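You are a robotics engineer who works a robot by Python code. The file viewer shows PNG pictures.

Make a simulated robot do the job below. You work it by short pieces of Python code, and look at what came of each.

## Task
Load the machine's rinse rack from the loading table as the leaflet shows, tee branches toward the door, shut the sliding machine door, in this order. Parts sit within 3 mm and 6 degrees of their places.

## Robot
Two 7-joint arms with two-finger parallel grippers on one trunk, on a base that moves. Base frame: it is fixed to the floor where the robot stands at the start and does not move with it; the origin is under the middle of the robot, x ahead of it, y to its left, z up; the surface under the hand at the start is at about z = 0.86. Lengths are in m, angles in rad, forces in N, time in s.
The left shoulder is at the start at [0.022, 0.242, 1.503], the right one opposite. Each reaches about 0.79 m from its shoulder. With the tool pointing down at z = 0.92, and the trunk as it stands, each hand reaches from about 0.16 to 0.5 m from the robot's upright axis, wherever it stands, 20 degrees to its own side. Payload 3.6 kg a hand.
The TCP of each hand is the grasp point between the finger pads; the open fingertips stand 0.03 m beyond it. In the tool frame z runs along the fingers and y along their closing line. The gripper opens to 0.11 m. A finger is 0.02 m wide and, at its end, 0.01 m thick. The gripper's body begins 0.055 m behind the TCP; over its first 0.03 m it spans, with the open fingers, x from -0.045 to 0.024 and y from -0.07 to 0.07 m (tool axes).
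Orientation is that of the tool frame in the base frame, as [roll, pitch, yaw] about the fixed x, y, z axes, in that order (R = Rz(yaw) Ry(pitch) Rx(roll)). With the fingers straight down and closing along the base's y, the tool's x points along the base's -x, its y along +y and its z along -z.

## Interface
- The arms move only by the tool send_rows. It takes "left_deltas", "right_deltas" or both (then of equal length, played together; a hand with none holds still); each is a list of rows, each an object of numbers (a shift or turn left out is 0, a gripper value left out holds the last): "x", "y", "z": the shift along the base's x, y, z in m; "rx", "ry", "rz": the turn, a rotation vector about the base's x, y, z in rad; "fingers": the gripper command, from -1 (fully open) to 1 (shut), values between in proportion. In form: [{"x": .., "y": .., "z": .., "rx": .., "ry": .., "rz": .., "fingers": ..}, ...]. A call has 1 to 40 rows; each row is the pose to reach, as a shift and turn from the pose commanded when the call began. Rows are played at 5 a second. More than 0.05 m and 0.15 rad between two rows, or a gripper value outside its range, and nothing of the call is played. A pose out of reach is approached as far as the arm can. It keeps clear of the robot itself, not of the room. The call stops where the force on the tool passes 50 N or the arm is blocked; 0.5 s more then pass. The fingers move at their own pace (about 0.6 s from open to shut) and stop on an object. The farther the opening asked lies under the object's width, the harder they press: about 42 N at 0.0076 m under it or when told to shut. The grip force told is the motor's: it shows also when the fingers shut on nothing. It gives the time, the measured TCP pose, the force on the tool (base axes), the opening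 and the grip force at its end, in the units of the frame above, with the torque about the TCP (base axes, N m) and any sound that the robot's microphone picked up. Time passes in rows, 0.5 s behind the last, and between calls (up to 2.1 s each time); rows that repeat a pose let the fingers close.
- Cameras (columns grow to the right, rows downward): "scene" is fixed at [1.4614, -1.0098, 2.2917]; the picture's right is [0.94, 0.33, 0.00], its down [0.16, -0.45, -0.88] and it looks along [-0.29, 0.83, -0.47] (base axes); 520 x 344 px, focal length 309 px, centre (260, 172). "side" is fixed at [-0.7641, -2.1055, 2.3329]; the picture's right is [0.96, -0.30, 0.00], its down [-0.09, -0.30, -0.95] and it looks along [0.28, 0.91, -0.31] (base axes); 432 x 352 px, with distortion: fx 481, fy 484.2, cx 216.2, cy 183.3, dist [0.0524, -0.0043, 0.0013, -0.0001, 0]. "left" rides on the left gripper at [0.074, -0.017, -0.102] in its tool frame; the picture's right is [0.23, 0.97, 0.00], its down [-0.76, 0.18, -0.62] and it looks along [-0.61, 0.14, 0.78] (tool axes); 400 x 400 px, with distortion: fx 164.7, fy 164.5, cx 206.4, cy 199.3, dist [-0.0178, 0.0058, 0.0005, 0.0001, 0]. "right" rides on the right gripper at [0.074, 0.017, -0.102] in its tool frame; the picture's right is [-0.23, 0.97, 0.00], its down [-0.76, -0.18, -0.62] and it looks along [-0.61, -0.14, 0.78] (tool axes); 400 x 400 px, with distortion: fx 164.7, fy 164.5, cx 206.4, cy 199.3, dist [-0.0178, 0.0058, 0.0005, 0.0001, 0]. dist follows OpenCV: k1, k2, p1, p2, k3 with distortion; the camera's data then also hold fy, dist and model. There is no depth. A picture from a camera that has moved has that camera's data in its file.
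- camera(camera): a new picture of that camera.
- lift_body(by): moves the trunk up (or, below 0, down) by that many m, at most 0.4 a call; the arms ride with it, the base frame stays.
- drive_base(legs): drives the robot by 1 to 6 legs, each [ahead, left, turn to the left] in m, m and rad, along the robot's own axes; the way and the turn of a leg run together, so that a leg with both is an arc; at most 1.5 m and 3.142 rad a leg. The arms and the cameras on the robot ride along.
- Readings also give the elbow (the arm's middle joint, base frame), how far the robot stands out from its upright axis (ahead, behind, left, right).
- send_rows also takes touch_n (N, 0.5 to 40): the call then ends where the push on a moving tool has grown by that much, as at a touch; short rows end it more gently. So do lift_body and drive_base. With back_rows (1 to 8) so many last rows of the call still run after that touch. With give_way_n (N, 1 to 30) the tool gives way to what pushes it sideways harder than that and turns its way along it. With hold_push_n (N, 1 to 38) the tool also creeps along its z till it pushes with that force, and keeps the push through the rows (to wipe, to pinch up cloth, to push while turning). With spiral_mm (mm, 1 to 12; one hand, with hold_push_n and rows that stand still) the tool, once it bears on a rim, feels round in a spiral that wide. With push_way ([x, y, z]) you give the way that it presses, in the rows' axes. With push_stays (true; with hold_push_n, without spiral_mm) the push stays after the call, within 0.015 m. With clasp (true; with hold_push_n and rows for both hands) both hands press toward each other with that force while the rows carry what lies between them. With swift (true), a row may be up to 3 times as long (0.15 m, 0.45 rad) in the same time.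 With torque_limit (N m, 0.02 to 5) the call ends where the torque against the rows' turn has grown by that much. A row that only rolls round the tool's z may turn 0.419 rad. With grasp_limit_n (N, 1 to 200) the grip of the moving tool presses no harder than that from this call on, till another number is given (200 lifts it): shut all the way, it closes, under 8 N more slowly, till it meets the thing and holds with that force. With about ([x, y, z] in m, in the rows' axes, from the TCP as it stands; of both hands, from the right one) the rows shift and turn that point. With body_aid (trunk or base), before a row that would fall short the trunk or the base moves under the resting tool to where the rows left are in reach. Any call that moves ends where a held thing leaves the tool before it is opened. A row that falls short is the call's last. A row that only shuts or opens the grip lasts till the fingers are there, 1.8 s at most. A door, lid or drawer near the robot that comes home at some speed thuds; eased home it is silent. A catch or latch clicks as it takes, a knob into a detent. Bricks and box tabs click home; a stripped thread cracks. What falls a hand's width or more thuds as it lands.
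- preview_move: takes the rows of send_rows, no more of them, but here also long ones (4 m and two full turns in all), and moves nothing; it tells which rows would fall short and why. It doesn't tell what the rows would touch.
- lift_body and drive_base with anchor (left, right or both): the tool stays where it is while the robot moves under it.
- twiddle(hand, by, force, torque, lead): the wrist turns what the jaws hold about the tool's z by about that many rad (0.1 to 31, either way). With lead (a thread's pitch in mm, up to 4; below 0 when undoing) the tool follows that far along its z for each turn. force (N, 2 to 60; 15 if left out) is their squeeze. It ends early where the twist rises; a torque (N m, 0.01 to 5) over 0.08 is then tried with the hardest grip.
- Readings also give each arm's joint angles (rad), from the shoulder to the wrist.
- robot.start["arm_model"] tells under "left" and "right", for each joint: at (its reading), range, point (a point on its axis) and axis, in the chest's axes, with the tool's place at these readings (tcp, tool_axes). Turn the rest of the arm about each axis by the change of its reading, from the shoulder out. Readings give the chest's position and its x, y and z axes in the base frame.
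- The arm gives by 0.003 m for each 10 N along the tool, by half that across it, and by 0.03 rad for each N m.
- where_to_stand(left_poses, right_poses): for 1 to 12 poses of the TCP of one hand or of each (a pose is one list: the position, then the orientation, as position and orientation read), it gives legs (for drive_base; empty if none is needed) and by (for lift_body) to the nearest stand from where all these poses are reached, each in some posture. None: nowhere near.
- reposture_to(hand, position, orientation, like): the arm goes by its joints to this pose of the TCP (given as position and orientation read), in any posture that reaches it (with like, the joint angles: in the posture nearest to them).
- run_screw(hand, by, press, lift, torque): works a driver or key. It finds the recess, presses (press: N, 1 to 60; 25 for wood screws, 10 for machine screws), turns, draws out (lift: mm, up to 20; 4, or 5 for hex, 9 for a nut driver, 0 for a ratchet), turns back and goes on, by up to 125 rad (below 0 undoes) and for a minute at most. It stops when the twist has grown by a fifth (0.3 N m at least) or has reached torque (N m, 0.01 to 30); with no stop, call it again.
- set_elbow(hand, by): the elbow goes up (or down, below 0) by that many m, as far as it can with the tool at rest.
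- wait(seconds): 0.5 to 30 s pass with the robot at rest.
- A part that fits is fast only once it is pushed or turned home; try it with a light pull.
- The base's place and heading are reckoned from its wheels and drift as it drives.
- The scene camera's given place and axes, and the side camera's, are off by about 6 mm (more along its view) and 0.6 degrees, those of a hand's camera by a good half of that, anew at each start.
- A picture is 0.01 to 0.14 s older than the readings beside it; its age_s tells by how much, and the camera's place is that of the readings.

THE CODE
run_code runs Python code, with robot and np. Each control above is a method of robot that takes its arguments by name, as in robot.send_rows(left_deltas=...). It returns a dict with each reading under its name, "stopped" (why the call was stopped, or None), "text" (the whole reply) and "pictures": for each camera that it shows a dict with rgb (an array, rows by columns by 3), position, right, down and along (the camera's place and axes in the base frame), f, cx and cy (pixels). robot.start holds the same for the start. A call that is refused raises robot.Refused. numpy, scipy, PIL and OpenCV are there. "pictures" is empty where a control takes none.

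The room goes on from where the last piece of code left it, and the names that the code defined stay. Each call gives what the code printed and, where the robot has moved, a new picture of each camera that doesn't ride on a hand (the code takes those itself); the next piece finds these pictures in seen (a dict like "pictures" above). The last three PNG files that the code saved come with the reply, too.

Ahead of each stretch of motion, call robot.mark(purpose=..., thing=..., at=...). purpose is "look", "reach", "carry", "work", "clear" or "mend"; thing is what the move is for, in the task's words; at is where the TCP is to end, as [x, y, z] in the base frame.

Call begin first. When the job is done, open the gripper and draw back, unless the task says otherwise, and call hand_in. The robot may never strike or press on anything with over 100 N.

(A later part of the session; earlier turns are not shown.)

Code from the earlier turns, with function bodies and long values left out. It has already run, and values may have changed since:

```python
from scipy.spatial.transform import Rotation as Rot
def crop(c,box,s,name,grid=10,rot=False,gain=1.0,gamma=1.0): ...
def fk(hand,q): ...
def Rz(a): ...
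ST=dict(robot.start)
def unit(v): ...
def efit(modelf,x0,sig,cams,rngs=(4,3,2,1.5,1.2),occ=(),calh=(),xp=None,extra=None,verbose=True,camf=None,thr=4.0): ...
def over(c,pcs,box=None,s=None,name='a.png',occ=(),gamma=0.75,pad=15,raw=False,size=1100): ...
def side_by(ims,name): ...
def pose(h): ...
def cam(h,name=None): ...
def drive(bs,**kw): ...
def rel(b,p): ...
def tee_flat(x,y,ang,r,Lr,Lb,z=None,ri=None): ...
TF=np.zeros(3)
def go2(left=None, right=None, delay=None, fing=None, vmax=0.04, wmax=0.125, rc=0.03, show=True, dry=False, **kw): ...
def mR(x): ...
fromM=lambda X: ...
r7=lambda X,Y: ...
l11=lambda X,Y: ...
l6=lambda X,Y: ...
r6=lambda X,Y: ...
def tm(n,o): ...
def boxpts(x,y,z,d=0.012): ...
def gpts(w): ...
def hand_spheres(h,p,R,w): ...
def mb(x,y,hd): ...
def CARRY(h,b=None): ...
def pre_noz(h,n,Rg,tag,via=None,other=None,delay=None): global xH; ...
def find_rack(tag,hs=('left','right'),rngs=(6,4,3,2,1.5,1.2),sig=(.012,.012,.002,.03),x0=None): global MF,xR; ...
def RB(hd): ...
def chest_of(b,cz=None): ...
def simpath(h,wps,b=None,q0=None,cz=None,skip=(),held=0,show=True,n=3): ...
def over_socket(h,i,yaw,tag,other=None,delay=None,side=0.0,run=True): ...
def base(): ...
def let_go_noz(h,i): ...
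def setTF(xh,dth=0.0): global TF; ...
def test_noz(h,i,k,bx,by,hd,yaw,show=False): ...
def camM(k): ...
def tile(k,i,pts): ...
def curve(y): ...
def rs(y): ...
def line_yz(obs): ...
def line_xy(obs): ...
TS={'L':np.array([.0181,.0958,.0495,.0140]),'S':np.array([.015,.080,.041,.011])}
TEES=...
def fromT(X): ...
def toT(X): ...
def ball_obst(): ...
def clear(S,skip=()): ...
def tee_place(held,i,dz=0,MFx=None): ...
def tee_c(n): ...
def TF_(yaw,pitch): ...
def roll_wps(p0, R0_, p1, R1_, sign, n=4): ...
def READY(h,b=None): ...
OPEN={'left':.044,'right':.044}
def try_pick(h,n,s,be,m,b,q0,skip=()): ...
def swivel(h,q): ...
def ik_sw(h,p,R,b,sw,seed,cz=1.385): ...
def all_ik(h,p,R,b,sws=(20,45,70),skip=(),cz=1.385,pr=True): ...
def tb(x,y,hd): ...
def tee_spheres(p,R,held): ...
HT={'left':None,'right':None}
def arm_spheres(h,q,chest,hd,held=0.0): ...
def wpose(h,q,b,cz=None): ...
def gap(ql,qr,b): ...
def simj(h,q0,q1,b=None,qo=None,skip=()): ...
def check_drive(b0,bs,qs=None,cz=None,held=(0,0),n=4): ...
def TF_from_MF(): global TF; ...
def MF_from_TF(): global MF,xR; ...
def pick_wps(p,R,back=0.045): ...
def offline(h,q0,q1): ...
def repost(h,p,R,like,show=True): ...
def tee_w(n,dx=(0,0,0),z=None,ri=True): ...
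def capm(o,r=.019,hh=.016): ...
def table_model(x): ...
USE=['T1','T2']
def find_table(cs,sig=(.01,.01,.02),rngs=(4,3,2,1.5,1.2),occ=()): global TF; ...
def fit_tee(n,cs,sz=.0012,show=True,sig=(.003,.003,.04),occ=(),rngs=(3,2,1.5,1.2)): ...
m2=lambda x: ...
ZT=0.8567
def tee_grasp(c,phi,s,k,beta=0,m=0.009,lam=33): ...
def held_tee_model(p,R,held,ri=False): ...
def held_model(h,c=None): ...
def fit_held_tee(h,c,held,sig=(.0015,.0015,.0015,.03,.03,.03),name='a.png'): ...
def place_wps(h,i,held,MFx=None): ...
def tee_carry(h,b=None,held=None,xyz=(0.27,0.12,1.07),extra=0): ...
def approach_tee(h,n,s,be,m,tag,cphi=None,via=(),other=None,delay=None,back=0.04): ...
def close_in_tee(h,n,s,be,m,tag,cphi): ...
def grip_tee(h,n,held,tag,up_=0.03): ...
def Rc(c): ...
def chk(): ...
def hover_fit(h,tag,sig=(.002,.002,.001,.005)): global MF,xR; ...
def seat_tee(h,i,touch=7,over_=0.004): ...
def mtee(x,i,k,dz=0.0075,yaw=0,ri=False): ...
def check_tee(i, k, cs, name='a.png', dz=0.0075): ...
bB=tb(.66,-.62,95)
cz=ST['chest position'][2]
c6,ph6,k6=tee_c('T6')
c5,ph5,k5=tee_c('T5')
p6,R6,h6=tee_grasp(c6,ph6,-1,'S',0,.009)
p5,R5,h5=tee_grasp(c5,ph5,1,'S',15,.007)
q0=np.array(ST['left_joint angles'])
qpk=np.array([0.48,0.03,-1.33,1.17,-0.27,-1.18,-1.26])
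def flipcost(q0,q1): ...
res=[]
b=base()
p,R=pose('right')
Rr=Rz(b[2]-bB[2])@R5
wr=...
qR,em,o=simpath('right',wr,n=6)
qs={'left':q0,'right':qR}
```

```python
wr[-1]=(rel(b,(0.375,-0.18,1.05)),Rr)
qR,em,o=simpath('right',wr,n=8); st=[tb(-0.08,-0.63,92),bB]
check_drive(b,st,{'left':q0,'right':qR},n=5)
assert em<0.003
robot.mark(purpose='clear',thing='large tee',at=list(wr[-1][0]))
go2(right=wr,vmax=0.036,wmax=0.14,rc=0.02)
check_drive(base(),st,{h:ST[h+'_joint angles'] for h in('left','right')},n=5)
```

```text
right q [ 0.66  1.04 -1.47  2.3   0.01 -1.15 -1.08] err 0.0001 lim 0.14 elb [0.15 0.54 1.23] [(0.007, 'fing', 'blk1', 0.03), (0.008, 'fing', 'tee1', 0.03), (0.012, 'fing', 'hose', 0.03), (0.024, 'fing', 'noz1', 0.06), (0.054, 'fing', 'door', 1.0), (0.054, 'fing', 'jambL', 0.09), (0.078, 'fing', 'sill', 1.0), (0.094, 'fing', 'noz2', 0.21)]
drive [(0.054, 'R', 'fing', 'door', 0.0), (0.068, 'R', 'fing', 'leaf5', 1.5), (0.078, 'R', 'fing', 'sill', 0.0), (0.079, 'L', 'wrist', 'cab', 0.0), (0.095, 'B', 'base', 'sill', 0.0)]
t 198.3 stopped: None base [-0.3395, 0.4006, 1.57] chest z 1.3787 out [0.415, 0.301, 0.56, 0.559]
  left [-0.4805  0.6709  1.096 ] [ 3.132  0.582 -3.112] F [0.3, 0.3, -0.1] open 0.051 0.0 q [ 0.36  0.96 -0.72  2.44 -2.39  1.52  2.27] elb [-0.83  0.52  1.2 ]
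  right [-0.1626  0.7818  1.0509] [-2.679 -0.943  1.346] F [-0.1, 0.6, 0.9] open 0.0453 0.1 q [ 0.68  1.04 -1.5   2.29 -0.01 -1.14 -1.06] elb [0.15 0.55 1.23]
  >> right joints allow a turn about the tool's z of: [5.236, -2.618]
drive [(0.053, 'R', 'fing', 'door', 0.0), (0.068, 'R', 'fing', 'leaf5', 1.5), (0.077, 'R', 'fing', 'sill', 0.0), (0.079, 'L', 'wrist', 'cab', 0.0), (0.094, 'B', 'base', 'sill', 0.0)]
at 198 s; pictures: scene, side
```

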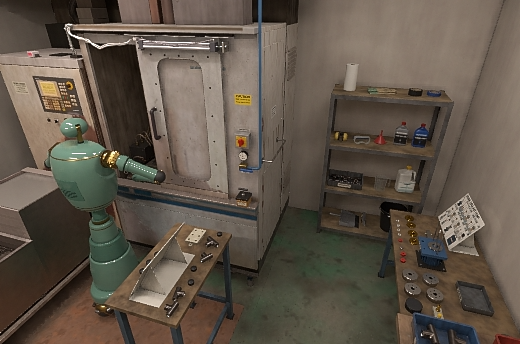

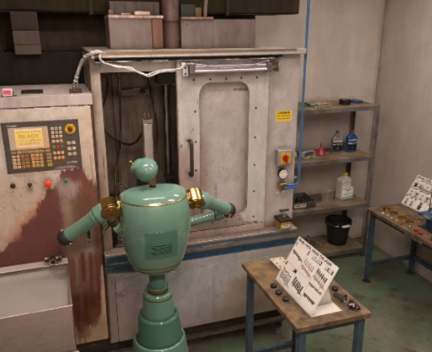

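```python
st=[tb(-0.08,-0.68,92),bB]
robot.mark(purpose='reach',thing='small tees',at=list(p6))
r=drive(st)
cl,cr=cam('left','tBl'),cam('right','tBr')
USE[:]=['T3','T4','T5','T6']
side_by([over(c_,table_model(TF),name=None,size=750,gamma=.7) for c_ in (cr,)]+[crop(cr,(0,0,400,400),1.9,None,gamma=.7)],'a.png'); crop(cl,(0,0,400,400),2,'b.png',gamma=.7)
```

```text
t 209.4 stopped: None base [0.6494, -0.6383, 1.652] chest z 1.3776 out [0.413, 0.323, 0.554, 0.564]
  left [ 0.4886 -0.3825  1.0956] [ 3.131  0.582 -3.029] F [1.2, 0.3, 0.6] open 0.051 0.1 q [ 0.34  0.99 -0.7   2.42 -2.34  1.49  2.24] elb [ 0.15 -0.56  1.2 ]
  right [ 0.7971 -0.2428  1.049 ] [-2.678 -0.944  1.43 ] F [0.6, -0.5, -0.5] open 0.0453 0.1 q [ 0.69  1.01 -1.5   2.28  0.03 -1.17 -1.08] elb [ 1.12 -0.44  1.23]
at 209 s; pictures: scene, side, a.png, b.png
```

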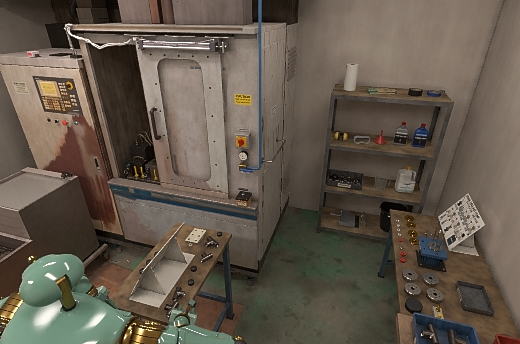

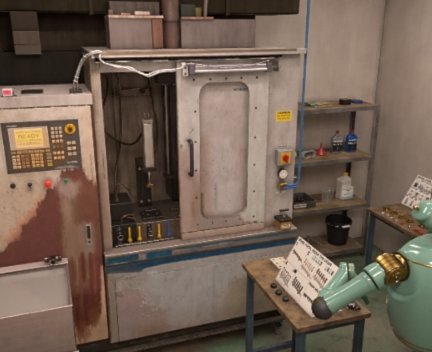

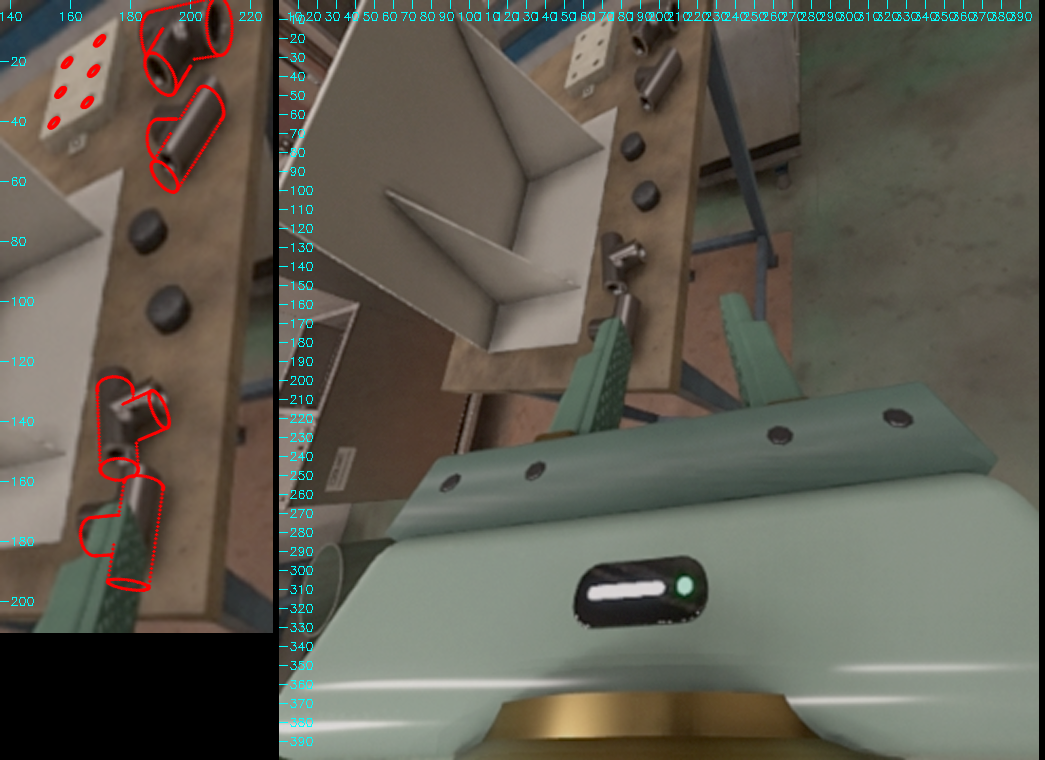

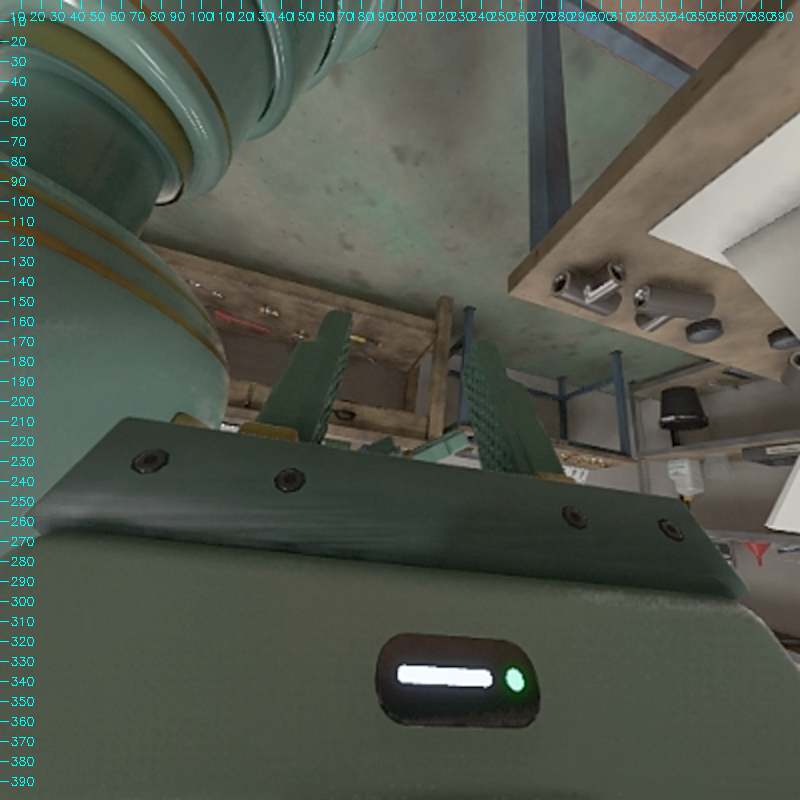

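```python
USE[:]=[]
x,sd=efit(table_model,TF,(.01,.01,.02),[cr],rngs=(3,2,1.5,1.2)); print(x,(x-TF)*1000,sd)
side_by([crop(cl,(260,115,380,190),8,None,gamma=.7),crop(cr,(150,110,210,200),8,None,gamma=.7)],'a.png')
```

```text
fit n,med px [(216, 0.13)]
[-0.0174 -0.0093 -0.0243] [-0.1875  6.5806 -8.6   ] [0.0023 0.0026 0.0053]
at 209 s; pictures: a.png
```

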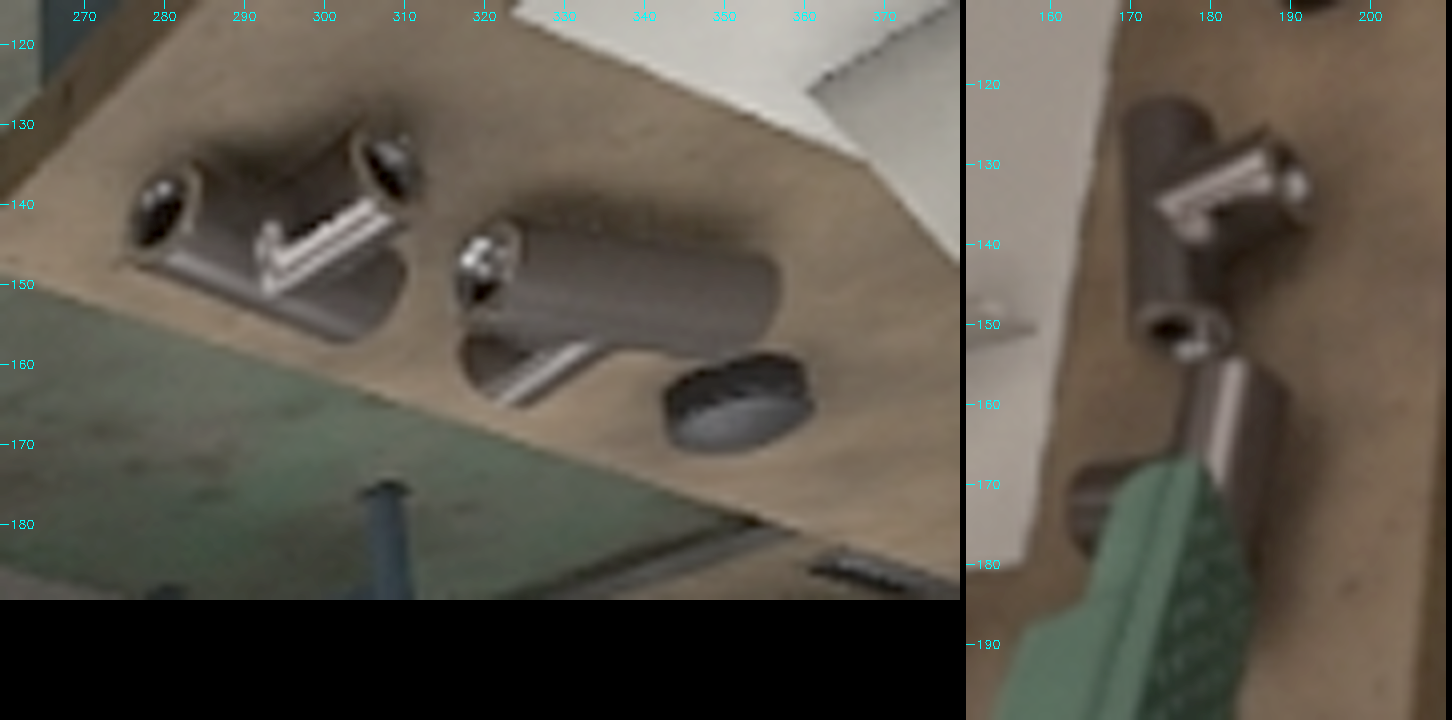

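```python
TF=x; MF_from_TF()
c6,ph6,_=tee_c('T6'); c5,ph5,_=tee_c('T5')
def mS(x): return tee_flat(x[0],x[1],x[2],x[6],x[7],x[8],z=x[9])+tee_flat(x[3],x[4],x[5],x[6],x[7],x[8],z=x[9])
x0=np.r_[c6[:2],ph6,c5[:2],ph5,.015,.080,.041,ZT]
xs,sd=efit(mS,x0,[.006,.006,.1,.006,.006,.1,.002,.005,.004,.0015],[cl,cr],rngs=(5,4,3,2,1.5,1.2,1.2)); print(xs,(xs-x0)*1000,sd*1000)
side_by([over(c_,mS(xs),name=None,size=750,gamma=.7) for c_ in (cl,cr)],'a.png')
```

```text
fit n,med px [(228, 0.28), (121, 0.61)]
[ 0.6366 -0.1453  3.1023  0.6044 -0.0496  0.18    0.0127  0.0822  0.0437  0.8607] [  1.2592   4.899  -14.9712   2.6756   4.7886 -40.0464  -2.3158   2.2204   2.6558   4.0218] [0.3027 0.3411 7.5708 0.2772 0.3252 6.9915 0.1417 0.4845 0.3648 0.329 ]
at 209 s; pictures: a.png
```

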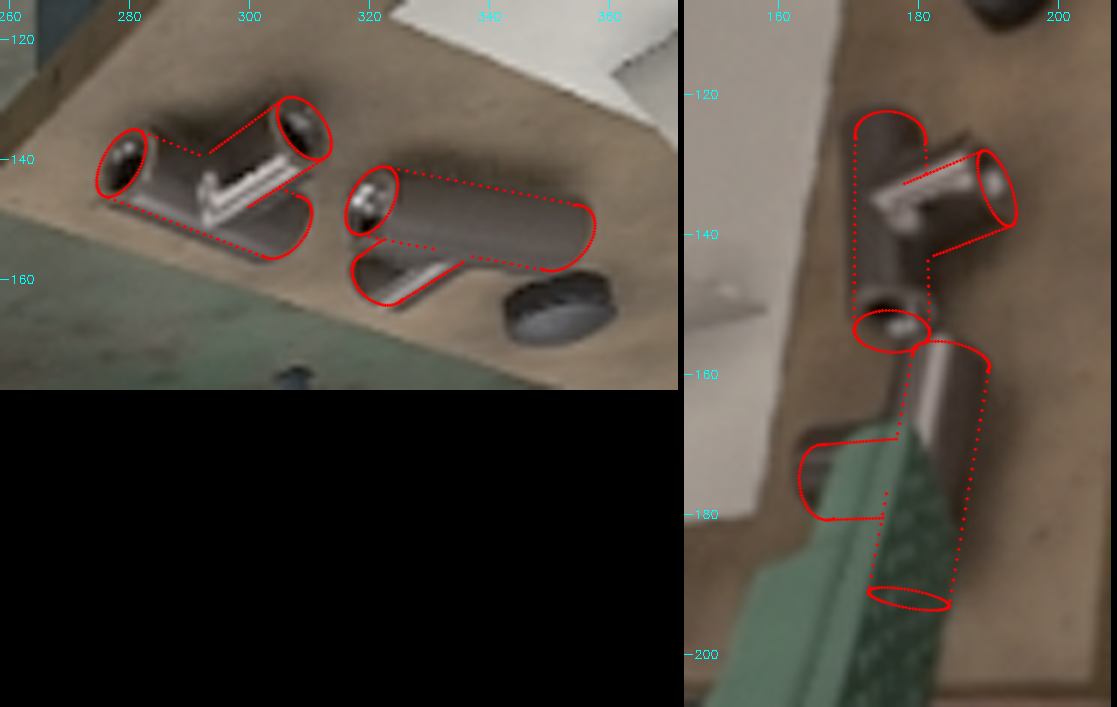

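```python
for n,v in(('T6',xs[:3]),('T5',xs[3:6])):
    P_=toT([v[0],v[1],0]); TEES[n][:3]=[P_[0],P_[1],v[2]-TF[2]]
TS['S']=np.array([.0142,.079,.042,.0105])
c6,ph6,k6=tee_c('T6'); p6,R6,h6=tee_grasp(c6,ph6,-1,'S',0,.009); b=base(); cz=ST['chest position'][2]; q0=np.array(ST['left_joint angles'])
for back,up_ in((0.06,0.03),(0.08,0.05),(0.10,0.05)):
  for sw in(30,45):
    pp=p6-R6[:,2]*back+[0,0,up_]; q1,e,es=ik_sw('left',pp,R6,b,sw,qpk,cz); print(back,up_,sw,pp,q1.round(2),round(e,4),np.round(flipcost(q0,q1)[:2],3)); simj('left',q0,q1)
print(np.round(flipcost(q0,q1)[2]@RB(b[2]).T+chest_of(b),3))
```

```text
0.06 0.03 30 [ 0.6328 -0.2442  0.9497] [ 0.31  0.21 -1.21  1.67 -0.2  -1.38 -1.47] 0.0 [0.16 0.  ]
left joint path: off line 0.16 zmin 0.95 arm gap 0.083 [(0.062, 'fing', 'T6', 1.0), (0.069, 'fing', 'table', 1.0), (0.07, 'cam', 'leaf8', 0.6)]
0.06 0.03 45 [ 0.6328 -0.2442  0.9497] [ 0.5   0.25 -1.44  1.67 -0.05 -1.51 -1.24] 0.0 [0.164 0.   ]
left joint path: off line 0.164 zmin 0.95 arm gap 0.076 [(0.062, 'fing', 'T6', 1.0), (0.069, 'fing', 'table', 1.0), (0.075, 'cam', 'leaf8', 0.6)]
0.08 0.05 30 [ 0.6321 -0.2609  0.9806] [ 0.31  0.24 -1.24  1.82 -0.13 -1.52 -1.46] 0.0 [0.168 0.   ]
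left joint path: off line 0.168 zmin 0.981 arm gap 0.081 [(0.083, 'cam', 'leaf8', 0.6), (0.096, 'fing', 'T6', 1.0), (0.101, 'fing', 'table', 1.0)]
0.08 0.05 45 [ 0.6321 -0.2609  0.9806] [ 0.51  0.28 -1.46  1.82  0.04 -1.66 -1.22] 0.0 [0.173 0.   ]
left joint path: off line 0.173 zmin 0.981 arm gap 0.074 [(0.086, 'cam', 'leaf8', 0.6), (0.096, 'fing', 'T6', 1.0), (0.101, 'fing', 'table', 1.0)]
0.1 0.05 30 [ 0.6314 -0.2777  0.9915] [ 0.31  0.26 -1.27  1.89 -0.1  -1.6  -1.43] 0.0 [0.172 0.   ]
left joint path: off line 0.172 zmin 0.992 arm gap 0.077 [(0.094, 'cam', 'leaf8', 0.55), (0.114, 'fing', 'T6', 1.0), (0.116, 'fing', 'table', 1.0)]
0.1 0.05 45 [ 0.6314 -0.2777  0.9915] [ 0.52  0.3  -1.49  1.89  0.07 -1.75 -1.17] 0.0 [0.177 0.   ]
left joint path: off line 0.178 zmin 0.992 arm gap 0.07 [(0.097, 'cam', 'leaf8', 0.6), (0.114, 'fing', 'T6', 0.95), (0.116, 'fing', 'table', 1.0)]
[[ 0.492 -0.384  1.091]
 [ 0.543 -0.381  1.106]
 [ 0.585 -0.375  1.129]
 [ 0.617 -0.362  1.155]
 [ 0.637 -0.343  1.177]
 [ 0.648 -0.317  1.19 ]
 [ 0.653 -0.289  1.188]
 [ 0.653 -0.264  1.172]
 [ 0.651 -0.246  1.142]
 [ 0.648 -0.238  1.103]
 [ 0.644 -0.242  1.061]
 [ 0.638 -0.256  1.023]
 [ 0.631 -0.278  0.992]]
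at 209 s; pictures: none, as the robot has not moved
```

```python
pp=p6-R6[:,2]*0.075+[0,0,0.04]; q1,e,es=ik_sw('left',pp,R6,b,32,qpk,cz)
robot.mark(purpose='reach',thing='small tee',at=list(p6))
r=repost('left',pp,R6,q1)
c=cam('left','tB1')
c6,ph6,_=tee_c('T6'); c5,ph5,_=tee_c('T5')
def mS(x): return tee_flat(x[0],x[1],x[2],x[6],x[7],x[8],z=x[9],ri=x[10])+tee_flat(x[3],x[4],x[5],x[6],x[7],x[8],z=x[9],ri=x[10])
x0=np.r_[c6[:2],ph6,c5[:2],ph5,*TS['S'][:3],ZT,.0105]
xs,sd=efit(mS,x0,[.004,.004,.05,.004,.004,.05,.002,.004,.004,.001,.002],[c],rngs=(5,4,3,2,1.5,1.2,1.2)); print(xs,(xs-x0)*1000,sd*1000)
over(c,mS(xs),name='a.png',size=900,gamma=.7);
```

```text
t 214.1 stopped: None base [0.6494, -0.6383, 1.652] chest z 1.3771 out [0.413, 0.323, 0.337, 0.565]
  left [ 0.6315 -0.2568  0.9688] [-3.139 -0.996  1.53 ] F [0.0, -0.1, 0.9] open 0.051 0.1 q [ 0.33  0.23 -1.26  1.75 -0.15 -1.48 -1.42] elb [ 0.35 -0.53  1.08]
  right [ 0.7975 -0.2426  1.0489] [-2.678 -0.944  1.43 ] F [0.8, 0.3, -0.8] open 0.0453 0.0 q [ 0.69  1.01 -1.5   2.28  0.03 -1.17 -1.08] elb [ 1.12 -0.44  1.23]
fit n,med px [(267, 0.41)]
[ 0.6368 -0.1404  3.1054  0.6037 -0.045   0.1532  0.0137  0.0808  0.0434  0.8573  0.0095] [  0.1977   4.9049   3.0405  -0.666    4.6108 -26.8017  -0.4856   1.7614   1.3735   0.5916  -1.0435] [0.2348 0.7196 6.3775 0.2038 1.1359 5.5567 0.1404 0.5619 0.3248 0.9425 0.2044]
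at 214 s; pictures: scene, side, a.png
```

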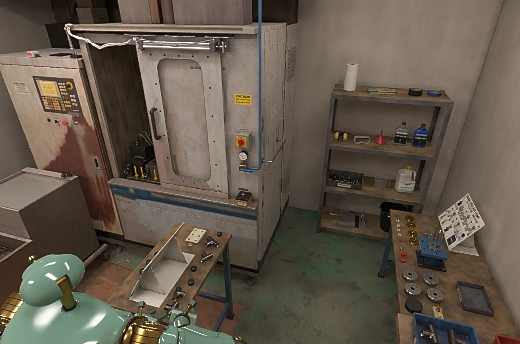

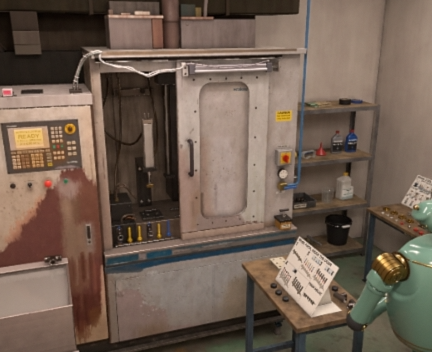

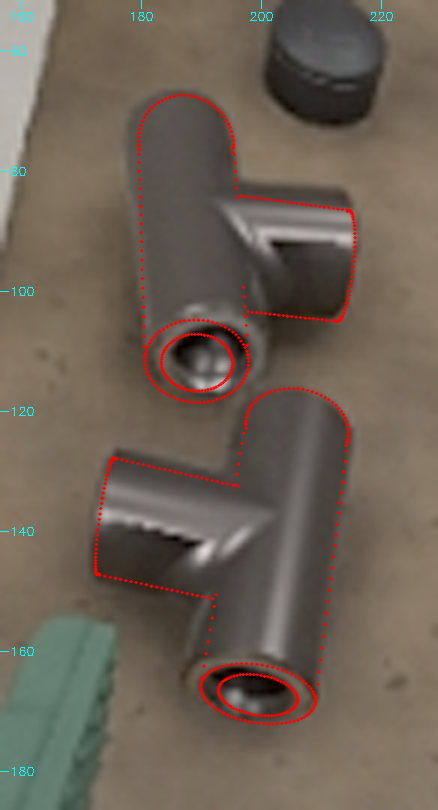

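```python
for r0 in(.0148,.0156):
    x1=xs.copy(); x1[6]=r0; x1[0]-=.001; x1[3]+=0.0; x1[10]=.0105; x1[5]=0.19
    xs2,sd=efit(mS,x1,[.004,.004,.05,.004,.004,.05,.001,.004,.004,.001,.002],[c],rngs=(2.5,2,1.5,1.2,1.2)); print(xs2,sd*1000)
over(c,mS(xs2),name='a.png',size=900,gamma=.7);
```

```text
fit n,med px [(293, 0.23)]
[ 0.635  -0.1425  3.0811  0.6047 -0.0462  0.2341  0.0155  0.0781  0.0413  0.8571  0.0109] [0.1642 0.6929 3.8191 0.1543 1.1016 4.0433 0.1128 0.4804 0.2941 0.9415 0.1429]
fit n,med px [(293, 0.24)]
[ 0.635  -0.1425  3.081   0.6047 -0.0461  0.2341  0.0156  0.0781  0.0413  0.857   0.0109] [0.164  0.6928 3.8143 0.1545 1.1014 4.0487 0.1127 0.4805 0.2941 0.9415 0.143 ]
at 214 s; pictures: a.png
```

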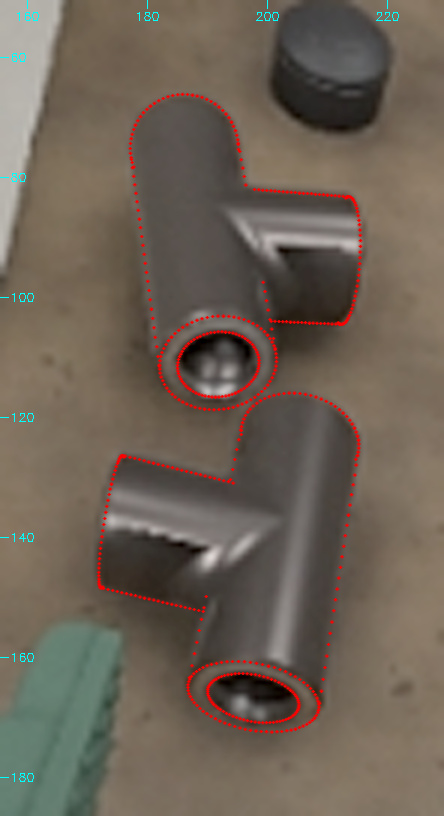

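```python
TS['S']=np.array([.0155,.078,.0413,.0109])
for n,v in(('T6',xs2[:3]),('T5',xs2[3:6])):
    P_=toT([v[0],v[1],0]); TEES[n][:3]=[P_[0],P_[1],v[2]-TF[2]]
cp=approach_tee('left','T6',-1,0,.009,'tB2',back=0.035)
```

```text
left q [ 0.47  0.14 -1.33  1.29 -0.26 -1.13 -1.32] err 0.0 lim 0.54 elb [ 0.39 -0.49  1.09] [(0.07, 'fing', 'T5', 1.0), (0.084, 'fing', 'gusA0', 1.0)]
t 215.3 stopped: None base [0.6494, -0.6383, 1.652] chest z 1.3771 out [0.448, 0.323, 0.332, 0.565]
  left [ 0.63   -0.2216  0.9137] [ 3.139 -0.992  1.513] F [0.1, 0.2, -0.7] open 0.0429 0.0 q [ 0.41  0.19 -1.31  1.48 -0.23 -1.25 -1.35] elb [ 0.36 -0.51  1.09]
  right [ 0.7975 -0.2428  1.049 ] [-2.678 -0.944  1.43 ] F [1.0, 0.3, -0.6] open 0.0453 0.1 q [ 0.69  1.01 -1.5   2.28  0.03 -1.17 -1.08] elb [ 1.12 -0.44  1.23]
  >> left joints allow a turn about the tool's z of: [2.793, -1.92]
fit n,med px [(104, 0.29)]
T6 [ 0.6356 -0.1428  3.0788  0.8583] moved mm [ 0.56   -0.3094] deg -0.12674748389977145 sd [0.1167 0.3583 3.9548 0.4039]
at 215 s; pictures: scene, side, a.png
```

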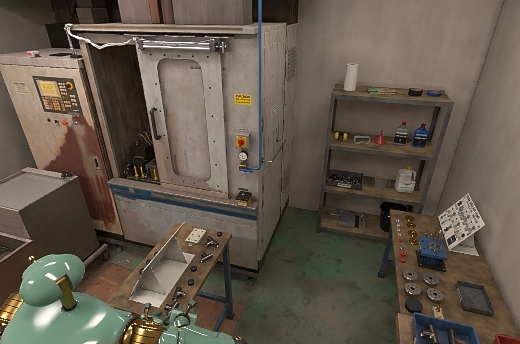

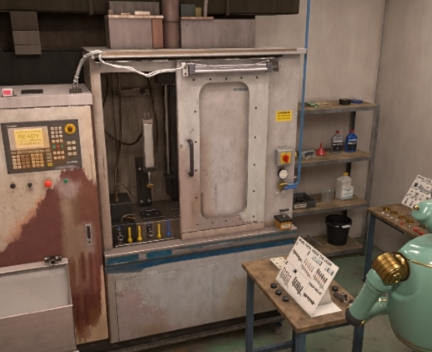

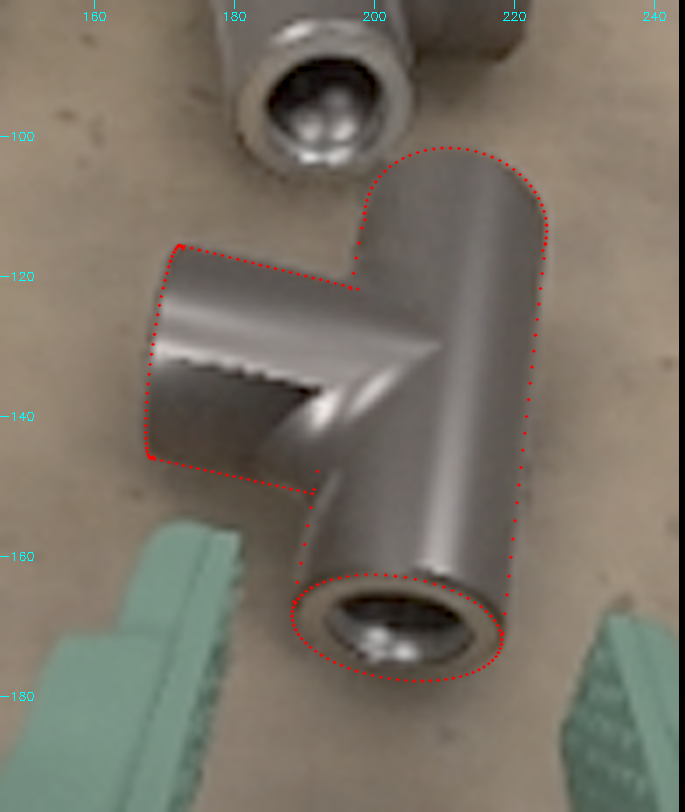

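```python
cp=(cp[0]-[0,0,0.0007],cp[1],cp[2])
held=close_in_tee('left','T6',-1,0,.009,'tB3',cp)
```

```text
t 217.4 stopped: None base [0.6494, -0.6383, 1.652] chest z 1.3771 out [0.476, 0.323, 0.312, 0.565]
  left [ 0.6339 -0.192   0.8894] [-3.137 -1.001  1.506] F [0.7, -0.4, -0.2] open 0.0429 0.0 q [ 0.47  0.12 -1.33  1.26 -0.28 -1.13 -1.3 ] elb [ 0.38 -0.49  1.1 ]
  right [ 0.7976 -0.2426  1.0489] [-2.677 -0.945  1.43 ] F [-0.1, 0.4, 0.1] open 0.0453 0.0 q [ 0.69  1.01 -1.5   2.28  0.03 -1.17 -1.08] elb [ 1.12 -0.44  1.23]
  >> left joints allow a turn about the tool's z of: [2.618, -1.745]
fit n,med px [(99, 0.25)]
T6 [ 0.6352 -0.1418  3.0695  0.8572] moved mm [-0.4066  0.9953] deg -0.5331181722444969 sd [0.0985 0.2381 3.2281 0.2765]
tee in tool [ 0.0138 -0.0009  0.0517] planned [ 0.0136 -0.      0.0506]
at 217 s; pictures: scene, side, a.png
```

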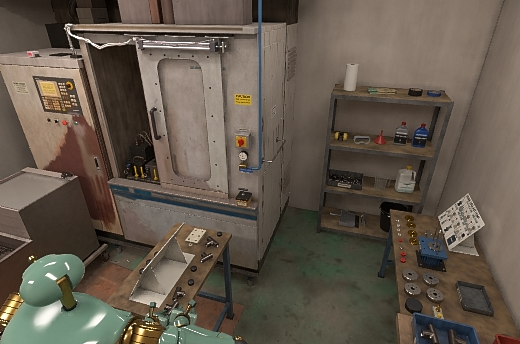

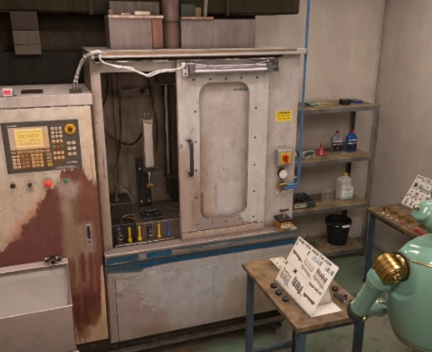

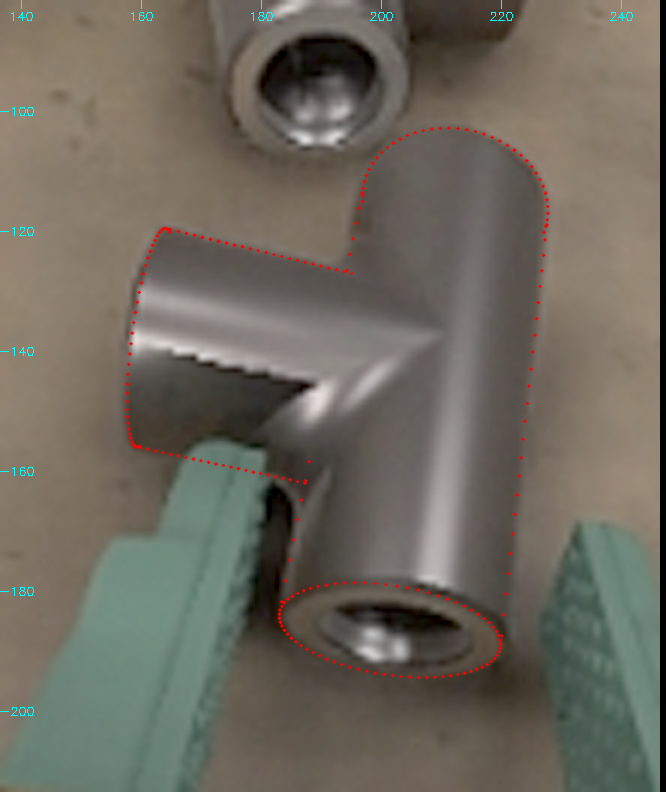

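```python
grip_tee('left','T6',held,'tB4')
b=base(); p,R=pose('left')
pcl,Rcl=tee_carry('left',xyz=(0.27,0.15,1.07)); rv=Rot.from_matrix(Rcl@R.T).as_rotvec(); print(rv,np.linalg.norm(rv))
wl=[(p+Rz(b[2])@[-0.03,0.01,0.06],Rot.from_rotvec(rv*0.15).as_matrix()@R),(pcl,Rcl)]
simpath('left',wl,n=5)
c5,ph5,k5=tee_c('T5'); p5,R5,h5=tee_grasp(c5,ph5,1,'S',15,.007); print(p5,h5)
wr=[(p5-R5[:,2]*0.09+[0,0,.04],R5),(p5-R5[:,2]*0.04+[0,0,.007],R5)]
simpath('right',wr+[(p5,R5)],skip=('T5',),n=5)
for dl in(4,8): go2(left=wl,right=wr,delay={'right':dl},dry=True,vmax=0.034,wmax=0.14)
```

```text
grip 0.0311 42.2 [0.6, 1.2, 0.2]
fit n,med px [(117, 0.27)]
in hand shift mm [-0.3125  0.591   0.4525] turn deg [ 0.98  0.32 -0.1 ] sd [0.34 0.32 0.34]
t 219.4 stopped: None base [0.6494, -0.6383, 1.652] chest z 1.3771 out [0.477, 0.323, 0.321, 0.565]
  left [ 0.6347 -0.1914  0.9198] [-3.137 -0.992  1.504] F [0.0, 0.0, -3.4] open 0.0311 41.5 q [ 0.47  0.16 -1.29  1.4  -0.19 -1.21 -1.39] elb [ 0.37 -0.49  1.1 ]
  right [ 0.7984 -0.243   1.0487] [-2.677 -0.944  1.429] F [-0.2, -0.2, -0.2] open 0.0453 0.0 q [ 0.69  1.01 -1.5   2.28  0.03 -1.17 -1.08] elb [ 1.12 -0.44  1.23]
  >> left joints allow a turn about the tool's z of: [2.618, -1.745]
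[-0.12, -0.03, 0.06]
fit n,med px [(109, 0.25)]
in hand shift mm [ 0.2496  0.0237 -0.7986] turn deg [-0.2  -0.24 -0.75] sd [0.36 0.33 0.41]
[-1.2088 -1.235   1.3077] 2.1671550122135184
left q [-0.03  0.21 -0.07  2.36  2.05 -2.71  0.17] err 0.0723 lim 0.03 elb [ 0.35 -0.62  1.07] [(0.034, 'heldtee', 'T5', 0.04), (0.041, 'heldtee', 'table', 0.04), (0.067, 'heldtee', 'gusA0', 0.04), (0.068, 'heldtee', 'leg4', 0.04), (0.09, 'cam', 'leaf8', 0.33)]
[ 0.6208 -0.0936  0.8897] (array([ 0.0119, -0.    ,  0.0517]), array([ 0.5446, -0.    ,  0.8387]), array([ 0.2171,  0.9659, -0.141 ]), 'S')
right q [ 0.78  0.11 -1.56  0.94 -0.24 -0.68 -0.98] err 0.0001 lim 0.29 elb [ 0.89 -0.38  1.15] [(0.002, 'fing', 'table', 1.0), (0.038, 'fing', 'gusA0', 1.0), (0.039, 'body', 'leg4', 1.0), (0.256, 'fing', 'leaf8', 0.08)]
18 rows; arm gap (np.float64(0.05), 8) every row is in reach
18 rows; arm gap (np.float64(0.08), 1) every row is in reach
at 219 s; pictures: scene, side, a.png
```

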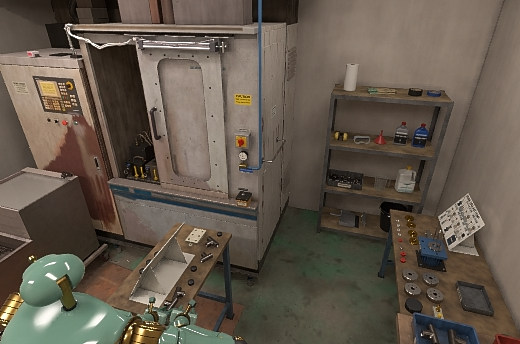

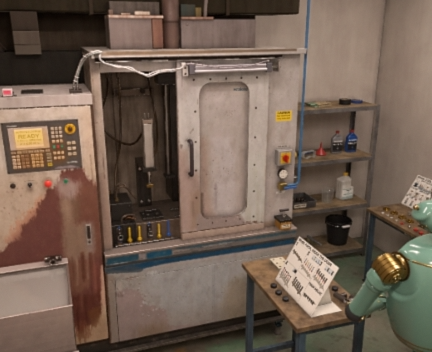

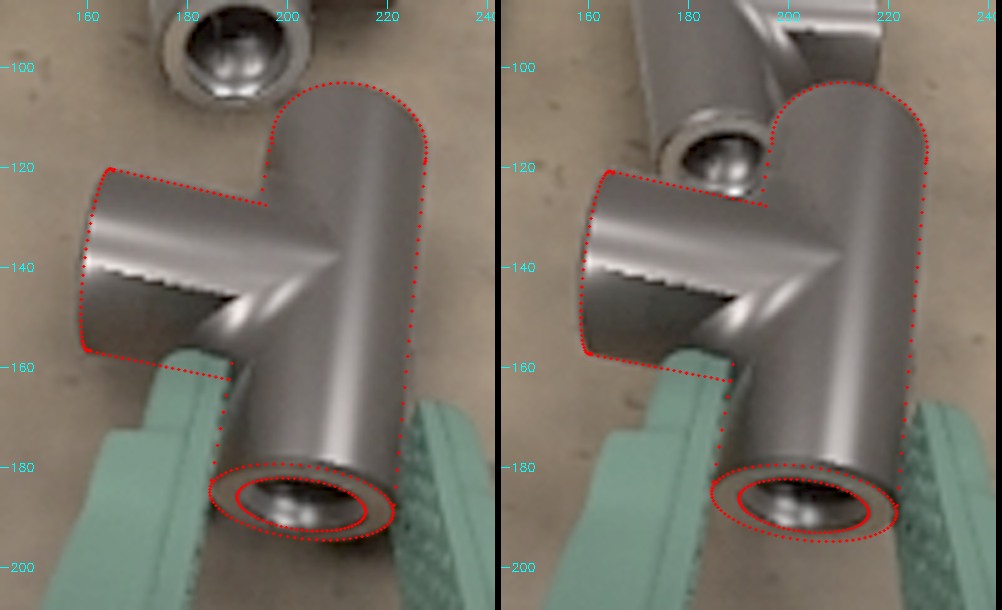

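```python
bM=mb(0.17,-0.545,90)
for xyz,ex in(((0.27,0.15,1.07),0),((0.30,0.15,1.07),0),((0.30,0.17,1.07),15),((0.29,0.16,1.04),15),((0.29,0.14,1.06),20)):
    pcl,Rcl=tee_carry('left',xyz=xyz,extra=ex); rv=Rot.from_matrix(Rcl@R.T).as_rotvec()
    wl=[(p+Rz(b[2])@[-0.03,0.01,0.06],Rot.from_rotvec(rv*0.15).as_matrix()@R),(pcl,Rcl)]
    print(xyz,ex); q_,em,o=simpath('left',wl,n=1); print('  swivel',swivel('left',q_))
    simpath('left',place_wps('left',4,HT['left']),b=bM,q0=q_,n=4)
pcl,Rcl=tee_carry('left',xyz=(0.29,0.15,1.07))
for sw in(10,25,40,55): print(sw,ik_sw('left',pcl,Rcl,b,sw,[0.1,0.74,-0.53,2.44,1.42,-1.69,0.19],cz))
```

```text
(0.27, 0.15, 1.07) 0
left q [-0.03  0.21 -0.07  2.36  2.05 -2.71  0.17] err 0.0723 lim 0.03 elb [ 0.35 -0.62  1.07] [(0.034, 'heldtee', 'T5', 0.04)]
  swivel 13.876514873761405
left q [ 1.02 -0.33 -0.29  0.46  1.05 -1.51 -0.82] err 0.0001 lim 0.04 elb [-0.44  0.71  1.24] [(-0.021, 'heldtee', 'noz5', 0.85), (0.017, 'body', 'plate', 1.0), (0.026, 'fing', 'blk3', 1.0), (0.039, 'heldtee', 'sill', 1.0)]
(0.3, 0.15, 1.07) 0
left q [ 0.06  0.21 -0.08  2.26  2.04 -2.71  0.16] err 0.0735 lim 0.04 elb [ 0.35 -0.6   1.07] [(0.034, 'heldtee', 'T5', 0.04)]
  swivel 13.482129985166425
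left q [ 1.02 -0.33 -0.29  0.46  1.05 -1.51 -0.82] err 0.0001 lim 0.03 elb [-0.44  0.71  1.24] [(-0.021, 'heldtee', 'noz5', 0.89), (0.017, 'body', 'plate', 1.0), (0.026, 'fing', 'blk3', 1.0), (0.039, 'heldtee', 'sill', 1.0)]
(0.3, 0.17, 1.07) 15
left q [-0.03  0.32  0.05  2.16  2.05 -2.28 -0.26] err 0.0 lim 0.34 elb [ 0.32 -0.62  1.08] [(0.033, 'heldtee', 'T5', 0.03)]
  swivel 21.36051377320837
left q [ 1.03 -0.3  -0.41  0.46  1.16 -1.49 -0.81] err 0.0001 lim 0.1 elb [-0.44  0.71  1.24] [(-0.021, 'heldtee', 'noz5', 0.9), (0.017, 'body', 'plate', 1.0), (0.019, 'wrist', 'cab', 0.1), (0.026, 'fing', 'blk3', 1.0)]
(0.29, 0.16, 1.04) 15
left q [-0.09  0.29  0.03  2.14  1.92 -2.18 -0.4 ] err 0.0 lim 0.36 elb [ 0.33 -0.64  1.07] [(0.033, 'heldtee', 'T5', 0.03)]
  swivel 20.56212238515511
left q [ 1.03 -0.3  -0.43  0.46  1.18 -1.48 -0.81] err 0.0001 lim 0.1 elb [-0.45  0.71  1.24] [(-0.021, 'heldtee', 'noz5', 0.9), (0.017, 'body', 'plate', 1.0), (0.026, 'fing', 'blk3', 1.0), (0.029, 'wrist', 'cab', 0.1)]
(0.29, 0.14, 1.06) 20
left q [-0.08  0.3  -0.01  2.16  1.95 -2.1  -0.4 ] err 0.0 lim 0.35 elb [ 0.33 -0.64  1.07] [(0.033, 'heldtee', 'T5', 0.03)]
  swivel 21.00954022411263
left q [ 1.03 -0.29 -0.46  0.46  1.2  -1.48 -0.8 ] err 0.0001 lim 0.11 elb [-0.45  0.71  1.24] [(-0.021, 'heldtee', 'noz5', 0.89), (0.017, 'body', 'plate', 1.0), (0.026, 'fing', 'blk3', 1.0), (0.034, 'wrist', 'cab', 0.05)]
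10 (array([ 0.0268,  0.1546, -0.0416,  2.2884,  2.1418, -2.8573,  0.2585]), np.float64(3.5242570054238892e-15), np.float64(4.263256414560601e-14))
25 (array([ 0.0525,  0.383 , -0.1743,  2.2885,  1.8919, -2.3716,  0.0156]), np.float64(1.2268538338943112e-12), np.float64(9.971401482289366e-11))
40 (array([ 0.1178,  0.6055, -0.3313,  2.2885,  1.7905, -2.0238, -0.0776]), np.float64(7.470101840472681e-13), np.float64(2.0806112388527254e-10))
55 (array([ 0.2457,  0.814 , -0.5409,  2.2885,  1.7255, -1.7094, -0.1325]), np.float64(1.5521739631672439e-12), np.float64(8.048246513681079e-10))
at 219 s; pictures: none, as the robot has not moved
```

```python
pcl,Rcl=tee_carry('left',xyz=(0.29,0.15,1.06),extra=18); rv=Rot.from_matrix(Rcl@R.T).as_rotvec()
wl=[(p+Rz(b[2])@[-0.03,0.01,0.06],Rot.from_rotvec(rv*0.15).as_matrix()@R),(pcl,Rcl)]
sv=OPEN['right']; qRc=np.array([0.1,0.74,-0.53,2.44,1.42,-1.69,0.19])
for be,m_ in((0,.009),(8,.008),(12,.0075),(15,.007),(18,.0065)):
    OPEN['right']=0.039
    p5,R5,h5=tee_grasp(c5,ph5,1,'S',be,m_); print('beta',be)
    simpath('right',[(p5-R5[:,2]*0.04+[0,0,.007],R5),(p5,R5)],skip=('T5',),n=2)
    HT['right']=h5
    for bx in(0.17,): simpath('right',place_wps('right',1,h5),b=mb(bx,-0.545,90),q0=qRc,n=5,skip=('noz2',))
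    HT['right']=None
OPEN['right']=sv
```

```text
beta 0
right q [ 0.81  0.03 -1.63  0.88 -0.08 -0.88 -1.16] err 0.0001 lim 0.3 elb [ 0.86 -0.37  1.15] [(0.008, 'fing', 'table', 1.0), (0.04, 'fing', 'gusA0', 1.0)]
right q [ 1.06 -0.25 -0.68  0.45  1.4  -1.42 -0.78] err 0.0001 lim 0.12 elb [-0.16  0.72  1.24] [(0.001, 'body', 'hose', 1.0), (0.005, 'fing', 'blk1', 1.0), (0.006, 'cam', 'noz4', 1.0), (0.023, 'body', 'plate', 1.0), (0.034, 'heldtee', 'tee1', 0.84)]
beta 8
right q [ 0.79  0.07 -1.59  0.92 -0.16 -0.78 -1.07] err 0.0001 lim 0.3 elb [ 0.88 -0.37  1.15] [(0.005, 'fing', 'table', 1.0), (0.041, 'fing', 'gusA0', 1.0)]
right q [ 0.96 -0.19 -0.7   0.7   1.31 -1.42 -0.53] err 0.0001 lim 0.12 elb [-0.14  0.7   1.21] [(0.004, 'body', 'hose', 1.0), (0.006, 'fing', 'blk1', 1.0), (0.018, 'cam', 'noz4', 1.0), (0.028, 'body', 'plate', 1.0), (0.034, 'heldtee', 'tee1', 0.84)]
beta 12
right q [ 0.79  0.1  -1.57  0.93 -0.2  -0.72 -1.03] err 0.0001 lim 0.3 elb [ 0.88 -0.38  1.15] [(0.003, 'fing', 'table', 1.0), (0.041, 'body', 'leg4', 1.0)]
right q [ 0.92 -0.17 -0.71  0.79  1.26 -1.4  -0.43] err 0.0 lim 0.11 elb [-0.14  0.7   1.2 ] [(0.006, 'body', 'hose', 1.0), (0.007, 'fing', 'blk1', 1.0), (0.024, 'cam', 'tee4', 1.0), (0.032, 'body', 'plate', 1.0), (0.034, 'heldtee', 'tee1', 0.84)]
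beta 15
right q [ 0.78  0.11 -1.55  0.94 -0.24 -0.68 -0.99] err 0.0001 lim 0.3 elb [ 0.89 -0.38  1.15] [(0.002, 'fing', 'table', 1.0), (0.039, 'body', 'leg4', 1.0)]
right q [ 0.9  -0.15 -0.72  0.84  1.23 -1.4  -0.35] err 0.0 lim 0.11 elb [-0.13  0.7   1.19] [(0.007, 'body', 'hose', 1.0), (0.008, 'fing', 'blk1', 0.95), (0.026, 'fing', 'noz3', 1.0), (0.034, 'heldtee', 'tee1', 0.84), (0.036, 'body', 'plate', 1.0)]
beta 18
right q [ 0.77  0.12 -1.53  0.94 -0.29 -0.64 -0.95] err 0.0001 lim 0.3 elb [ 0.89 -0.38  1.14] [(0.001, 'fing', 'table', 1.0), (0.036, 'body', 'leg4', 1.0)]
right q [ 0.88 -0.14 -0.73  0.89  1.19 -1.39 -0.27] err 0.0 lim 0.11 elb [-0.13  0.69  1.19] [(0.008, 'fing', 'blk1', 0.95), (0.009, 'body', 'hose', 1.0), (0.024, 'fing', 'noz3', 1.0), (0.034, 'heldtee', 'tee1', 0.84), (0.038, 'fing', 'blk3', 1.0)]
at 219 s; pictures: none, as the robot has not moved
```

```python
p5,R5,h5=tee_grasp(c5,ph5,1,'S',14,.007)
via=[(p5-R5[:,2]*0.09+[0,0,.04],R5)]
go2(left=wl,right=via+[(p5-R5[:,2]*0.04+[0,0,.007],R5)],delay={'right':8},dry=True,vmax=0.034,wmax=0.14)
cp=approach_tee('right','T5',1,14,.007,'tB5',via=via,other=wl,delay={'right':8})
```

```text
19 rows; arm gap (np.float64(0.081), 1) every row is in reach
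right q [ 0.78  0.11 -1.57  0.94 -0.22 -0.7  -0.99] err 0.0001 lim 0.29 elb [ 0.89 -0.38  1.15] [(0.038, 'fing', 'gusA0', 1.0), (0.095, 'fing', 'C6', 1.0), (0.237, 'fing', 'leaf8', 0.17)]
t 224.4 stopped: None base [0.6494, -0.6383, 1.652] chest z 1.3774 out [0.545, 0.323, 0.362, 0.369]
  left [ 0.4879 -0.3571  1.0599] [ 3.122  0.877 -3.077] F [0.2, 0.1, -3.4] open 0.0311 42.4 q [-0.08  0.23  0.04  2.16  1.96 -2.23 -0.35] elb [ 0.33 -0.64  1.07]
  right [ 0.6303 -0.1242  0.9204] [-2.715 -0.953  1.452] F [-0.5, 0.1, 0.0] open 0.0392 0.0 q [ 0.75  0.26 -1.53  1.27 -0.1  -0.89 -1.08] elb [ 0.92 -0.38  1.14]
  >> left joints allow a turn about the tool's z of: [2.967, -3.491] | right joints allow a turn about the tool's z of: [2.618, -2.793]
fit n,med px [(112, 0.25)]
T5 [ 0.604  -0.0463  0.2433  0.8579] moved mm [-0.6555 -0.1593] deg 0.5286564285839808 sd [0.214  0.3754 4.1101 0.4353]
at 224 s; pictures: scene, side, a.png
```

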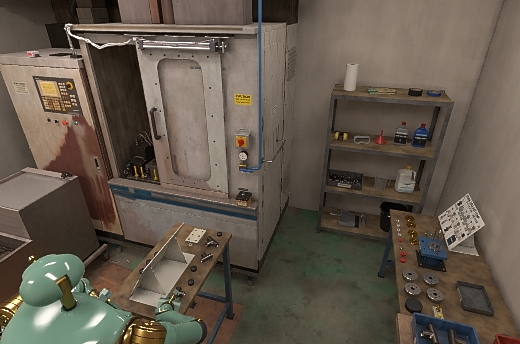

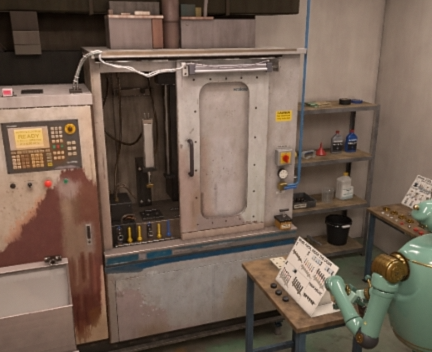

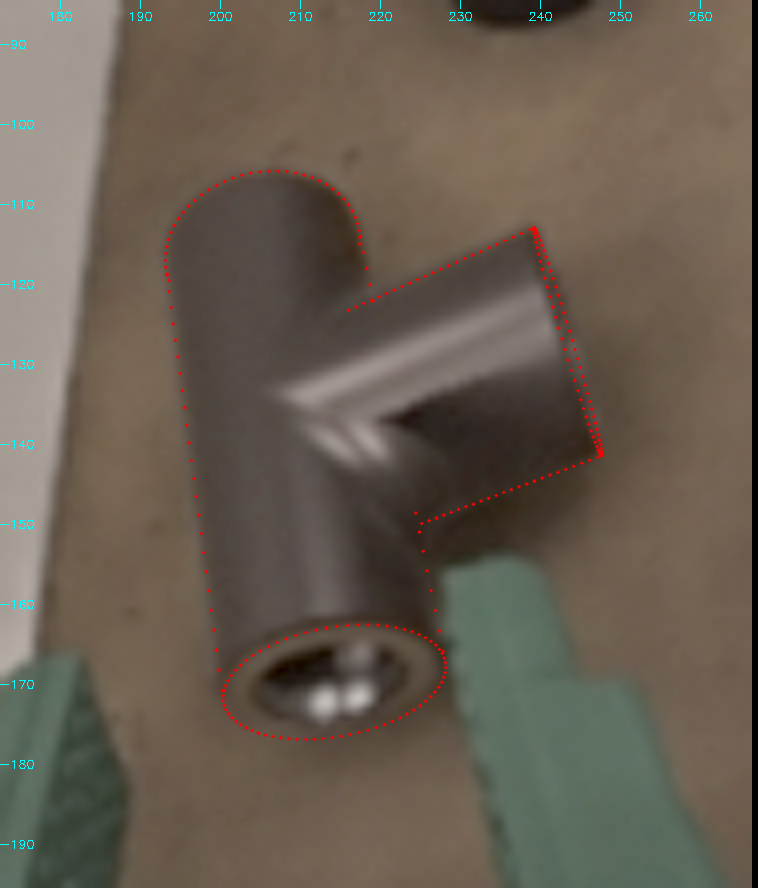

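```python
cp=(cp[0]-[0,0,0.0004],cp[1],cp[2])
held=close_in_tee('right','T5',1,14,.007,'tB6',cp)
```

```text
t 227.1 stopped: None base [0.6494, -0.6383, 1.652] chest z 1.3774 out [0.575, 0.323, 0.362, 0.329]
  left [ 0.488  -0.3572  1.06  ] [ 3.12   0.878 -3.078] F [-1.1, -0.3, -3.5] open 0.0311 41.9 q [-0.08  0.23  0.04  2.16  1.96 -2.23 -0.35] elb [ 0.33 -0.64  1.07]
  right [ 0.6219 -0.0948  0.8895] [-2.712 -0.952  1.457] F [0.3, -0.1, 0.3] open 0.0392 0.1 q [ 0.77  0.12 -1.54  0.95 -0.24 -0.68 -1.02] elb [ 0.88 -0.37  1.15]
  >> right joints allow a turn about the tool's z of: [2.443, -2.793]
fit n,med px [(99, 0.34)]
T5 [ 0.6033 -0.0462  0.2311  0.8579] moved mm [-0.7068  0.1138] deg -0.6992903021259086 sd [0.1701 0.2717 3.6613 0.3373]
tee in tool [ 0.0128 -0.0015  0.0525] planned [0.0119 0.     0.0517]
at 227 s; pictures: scene, side, a.png
```

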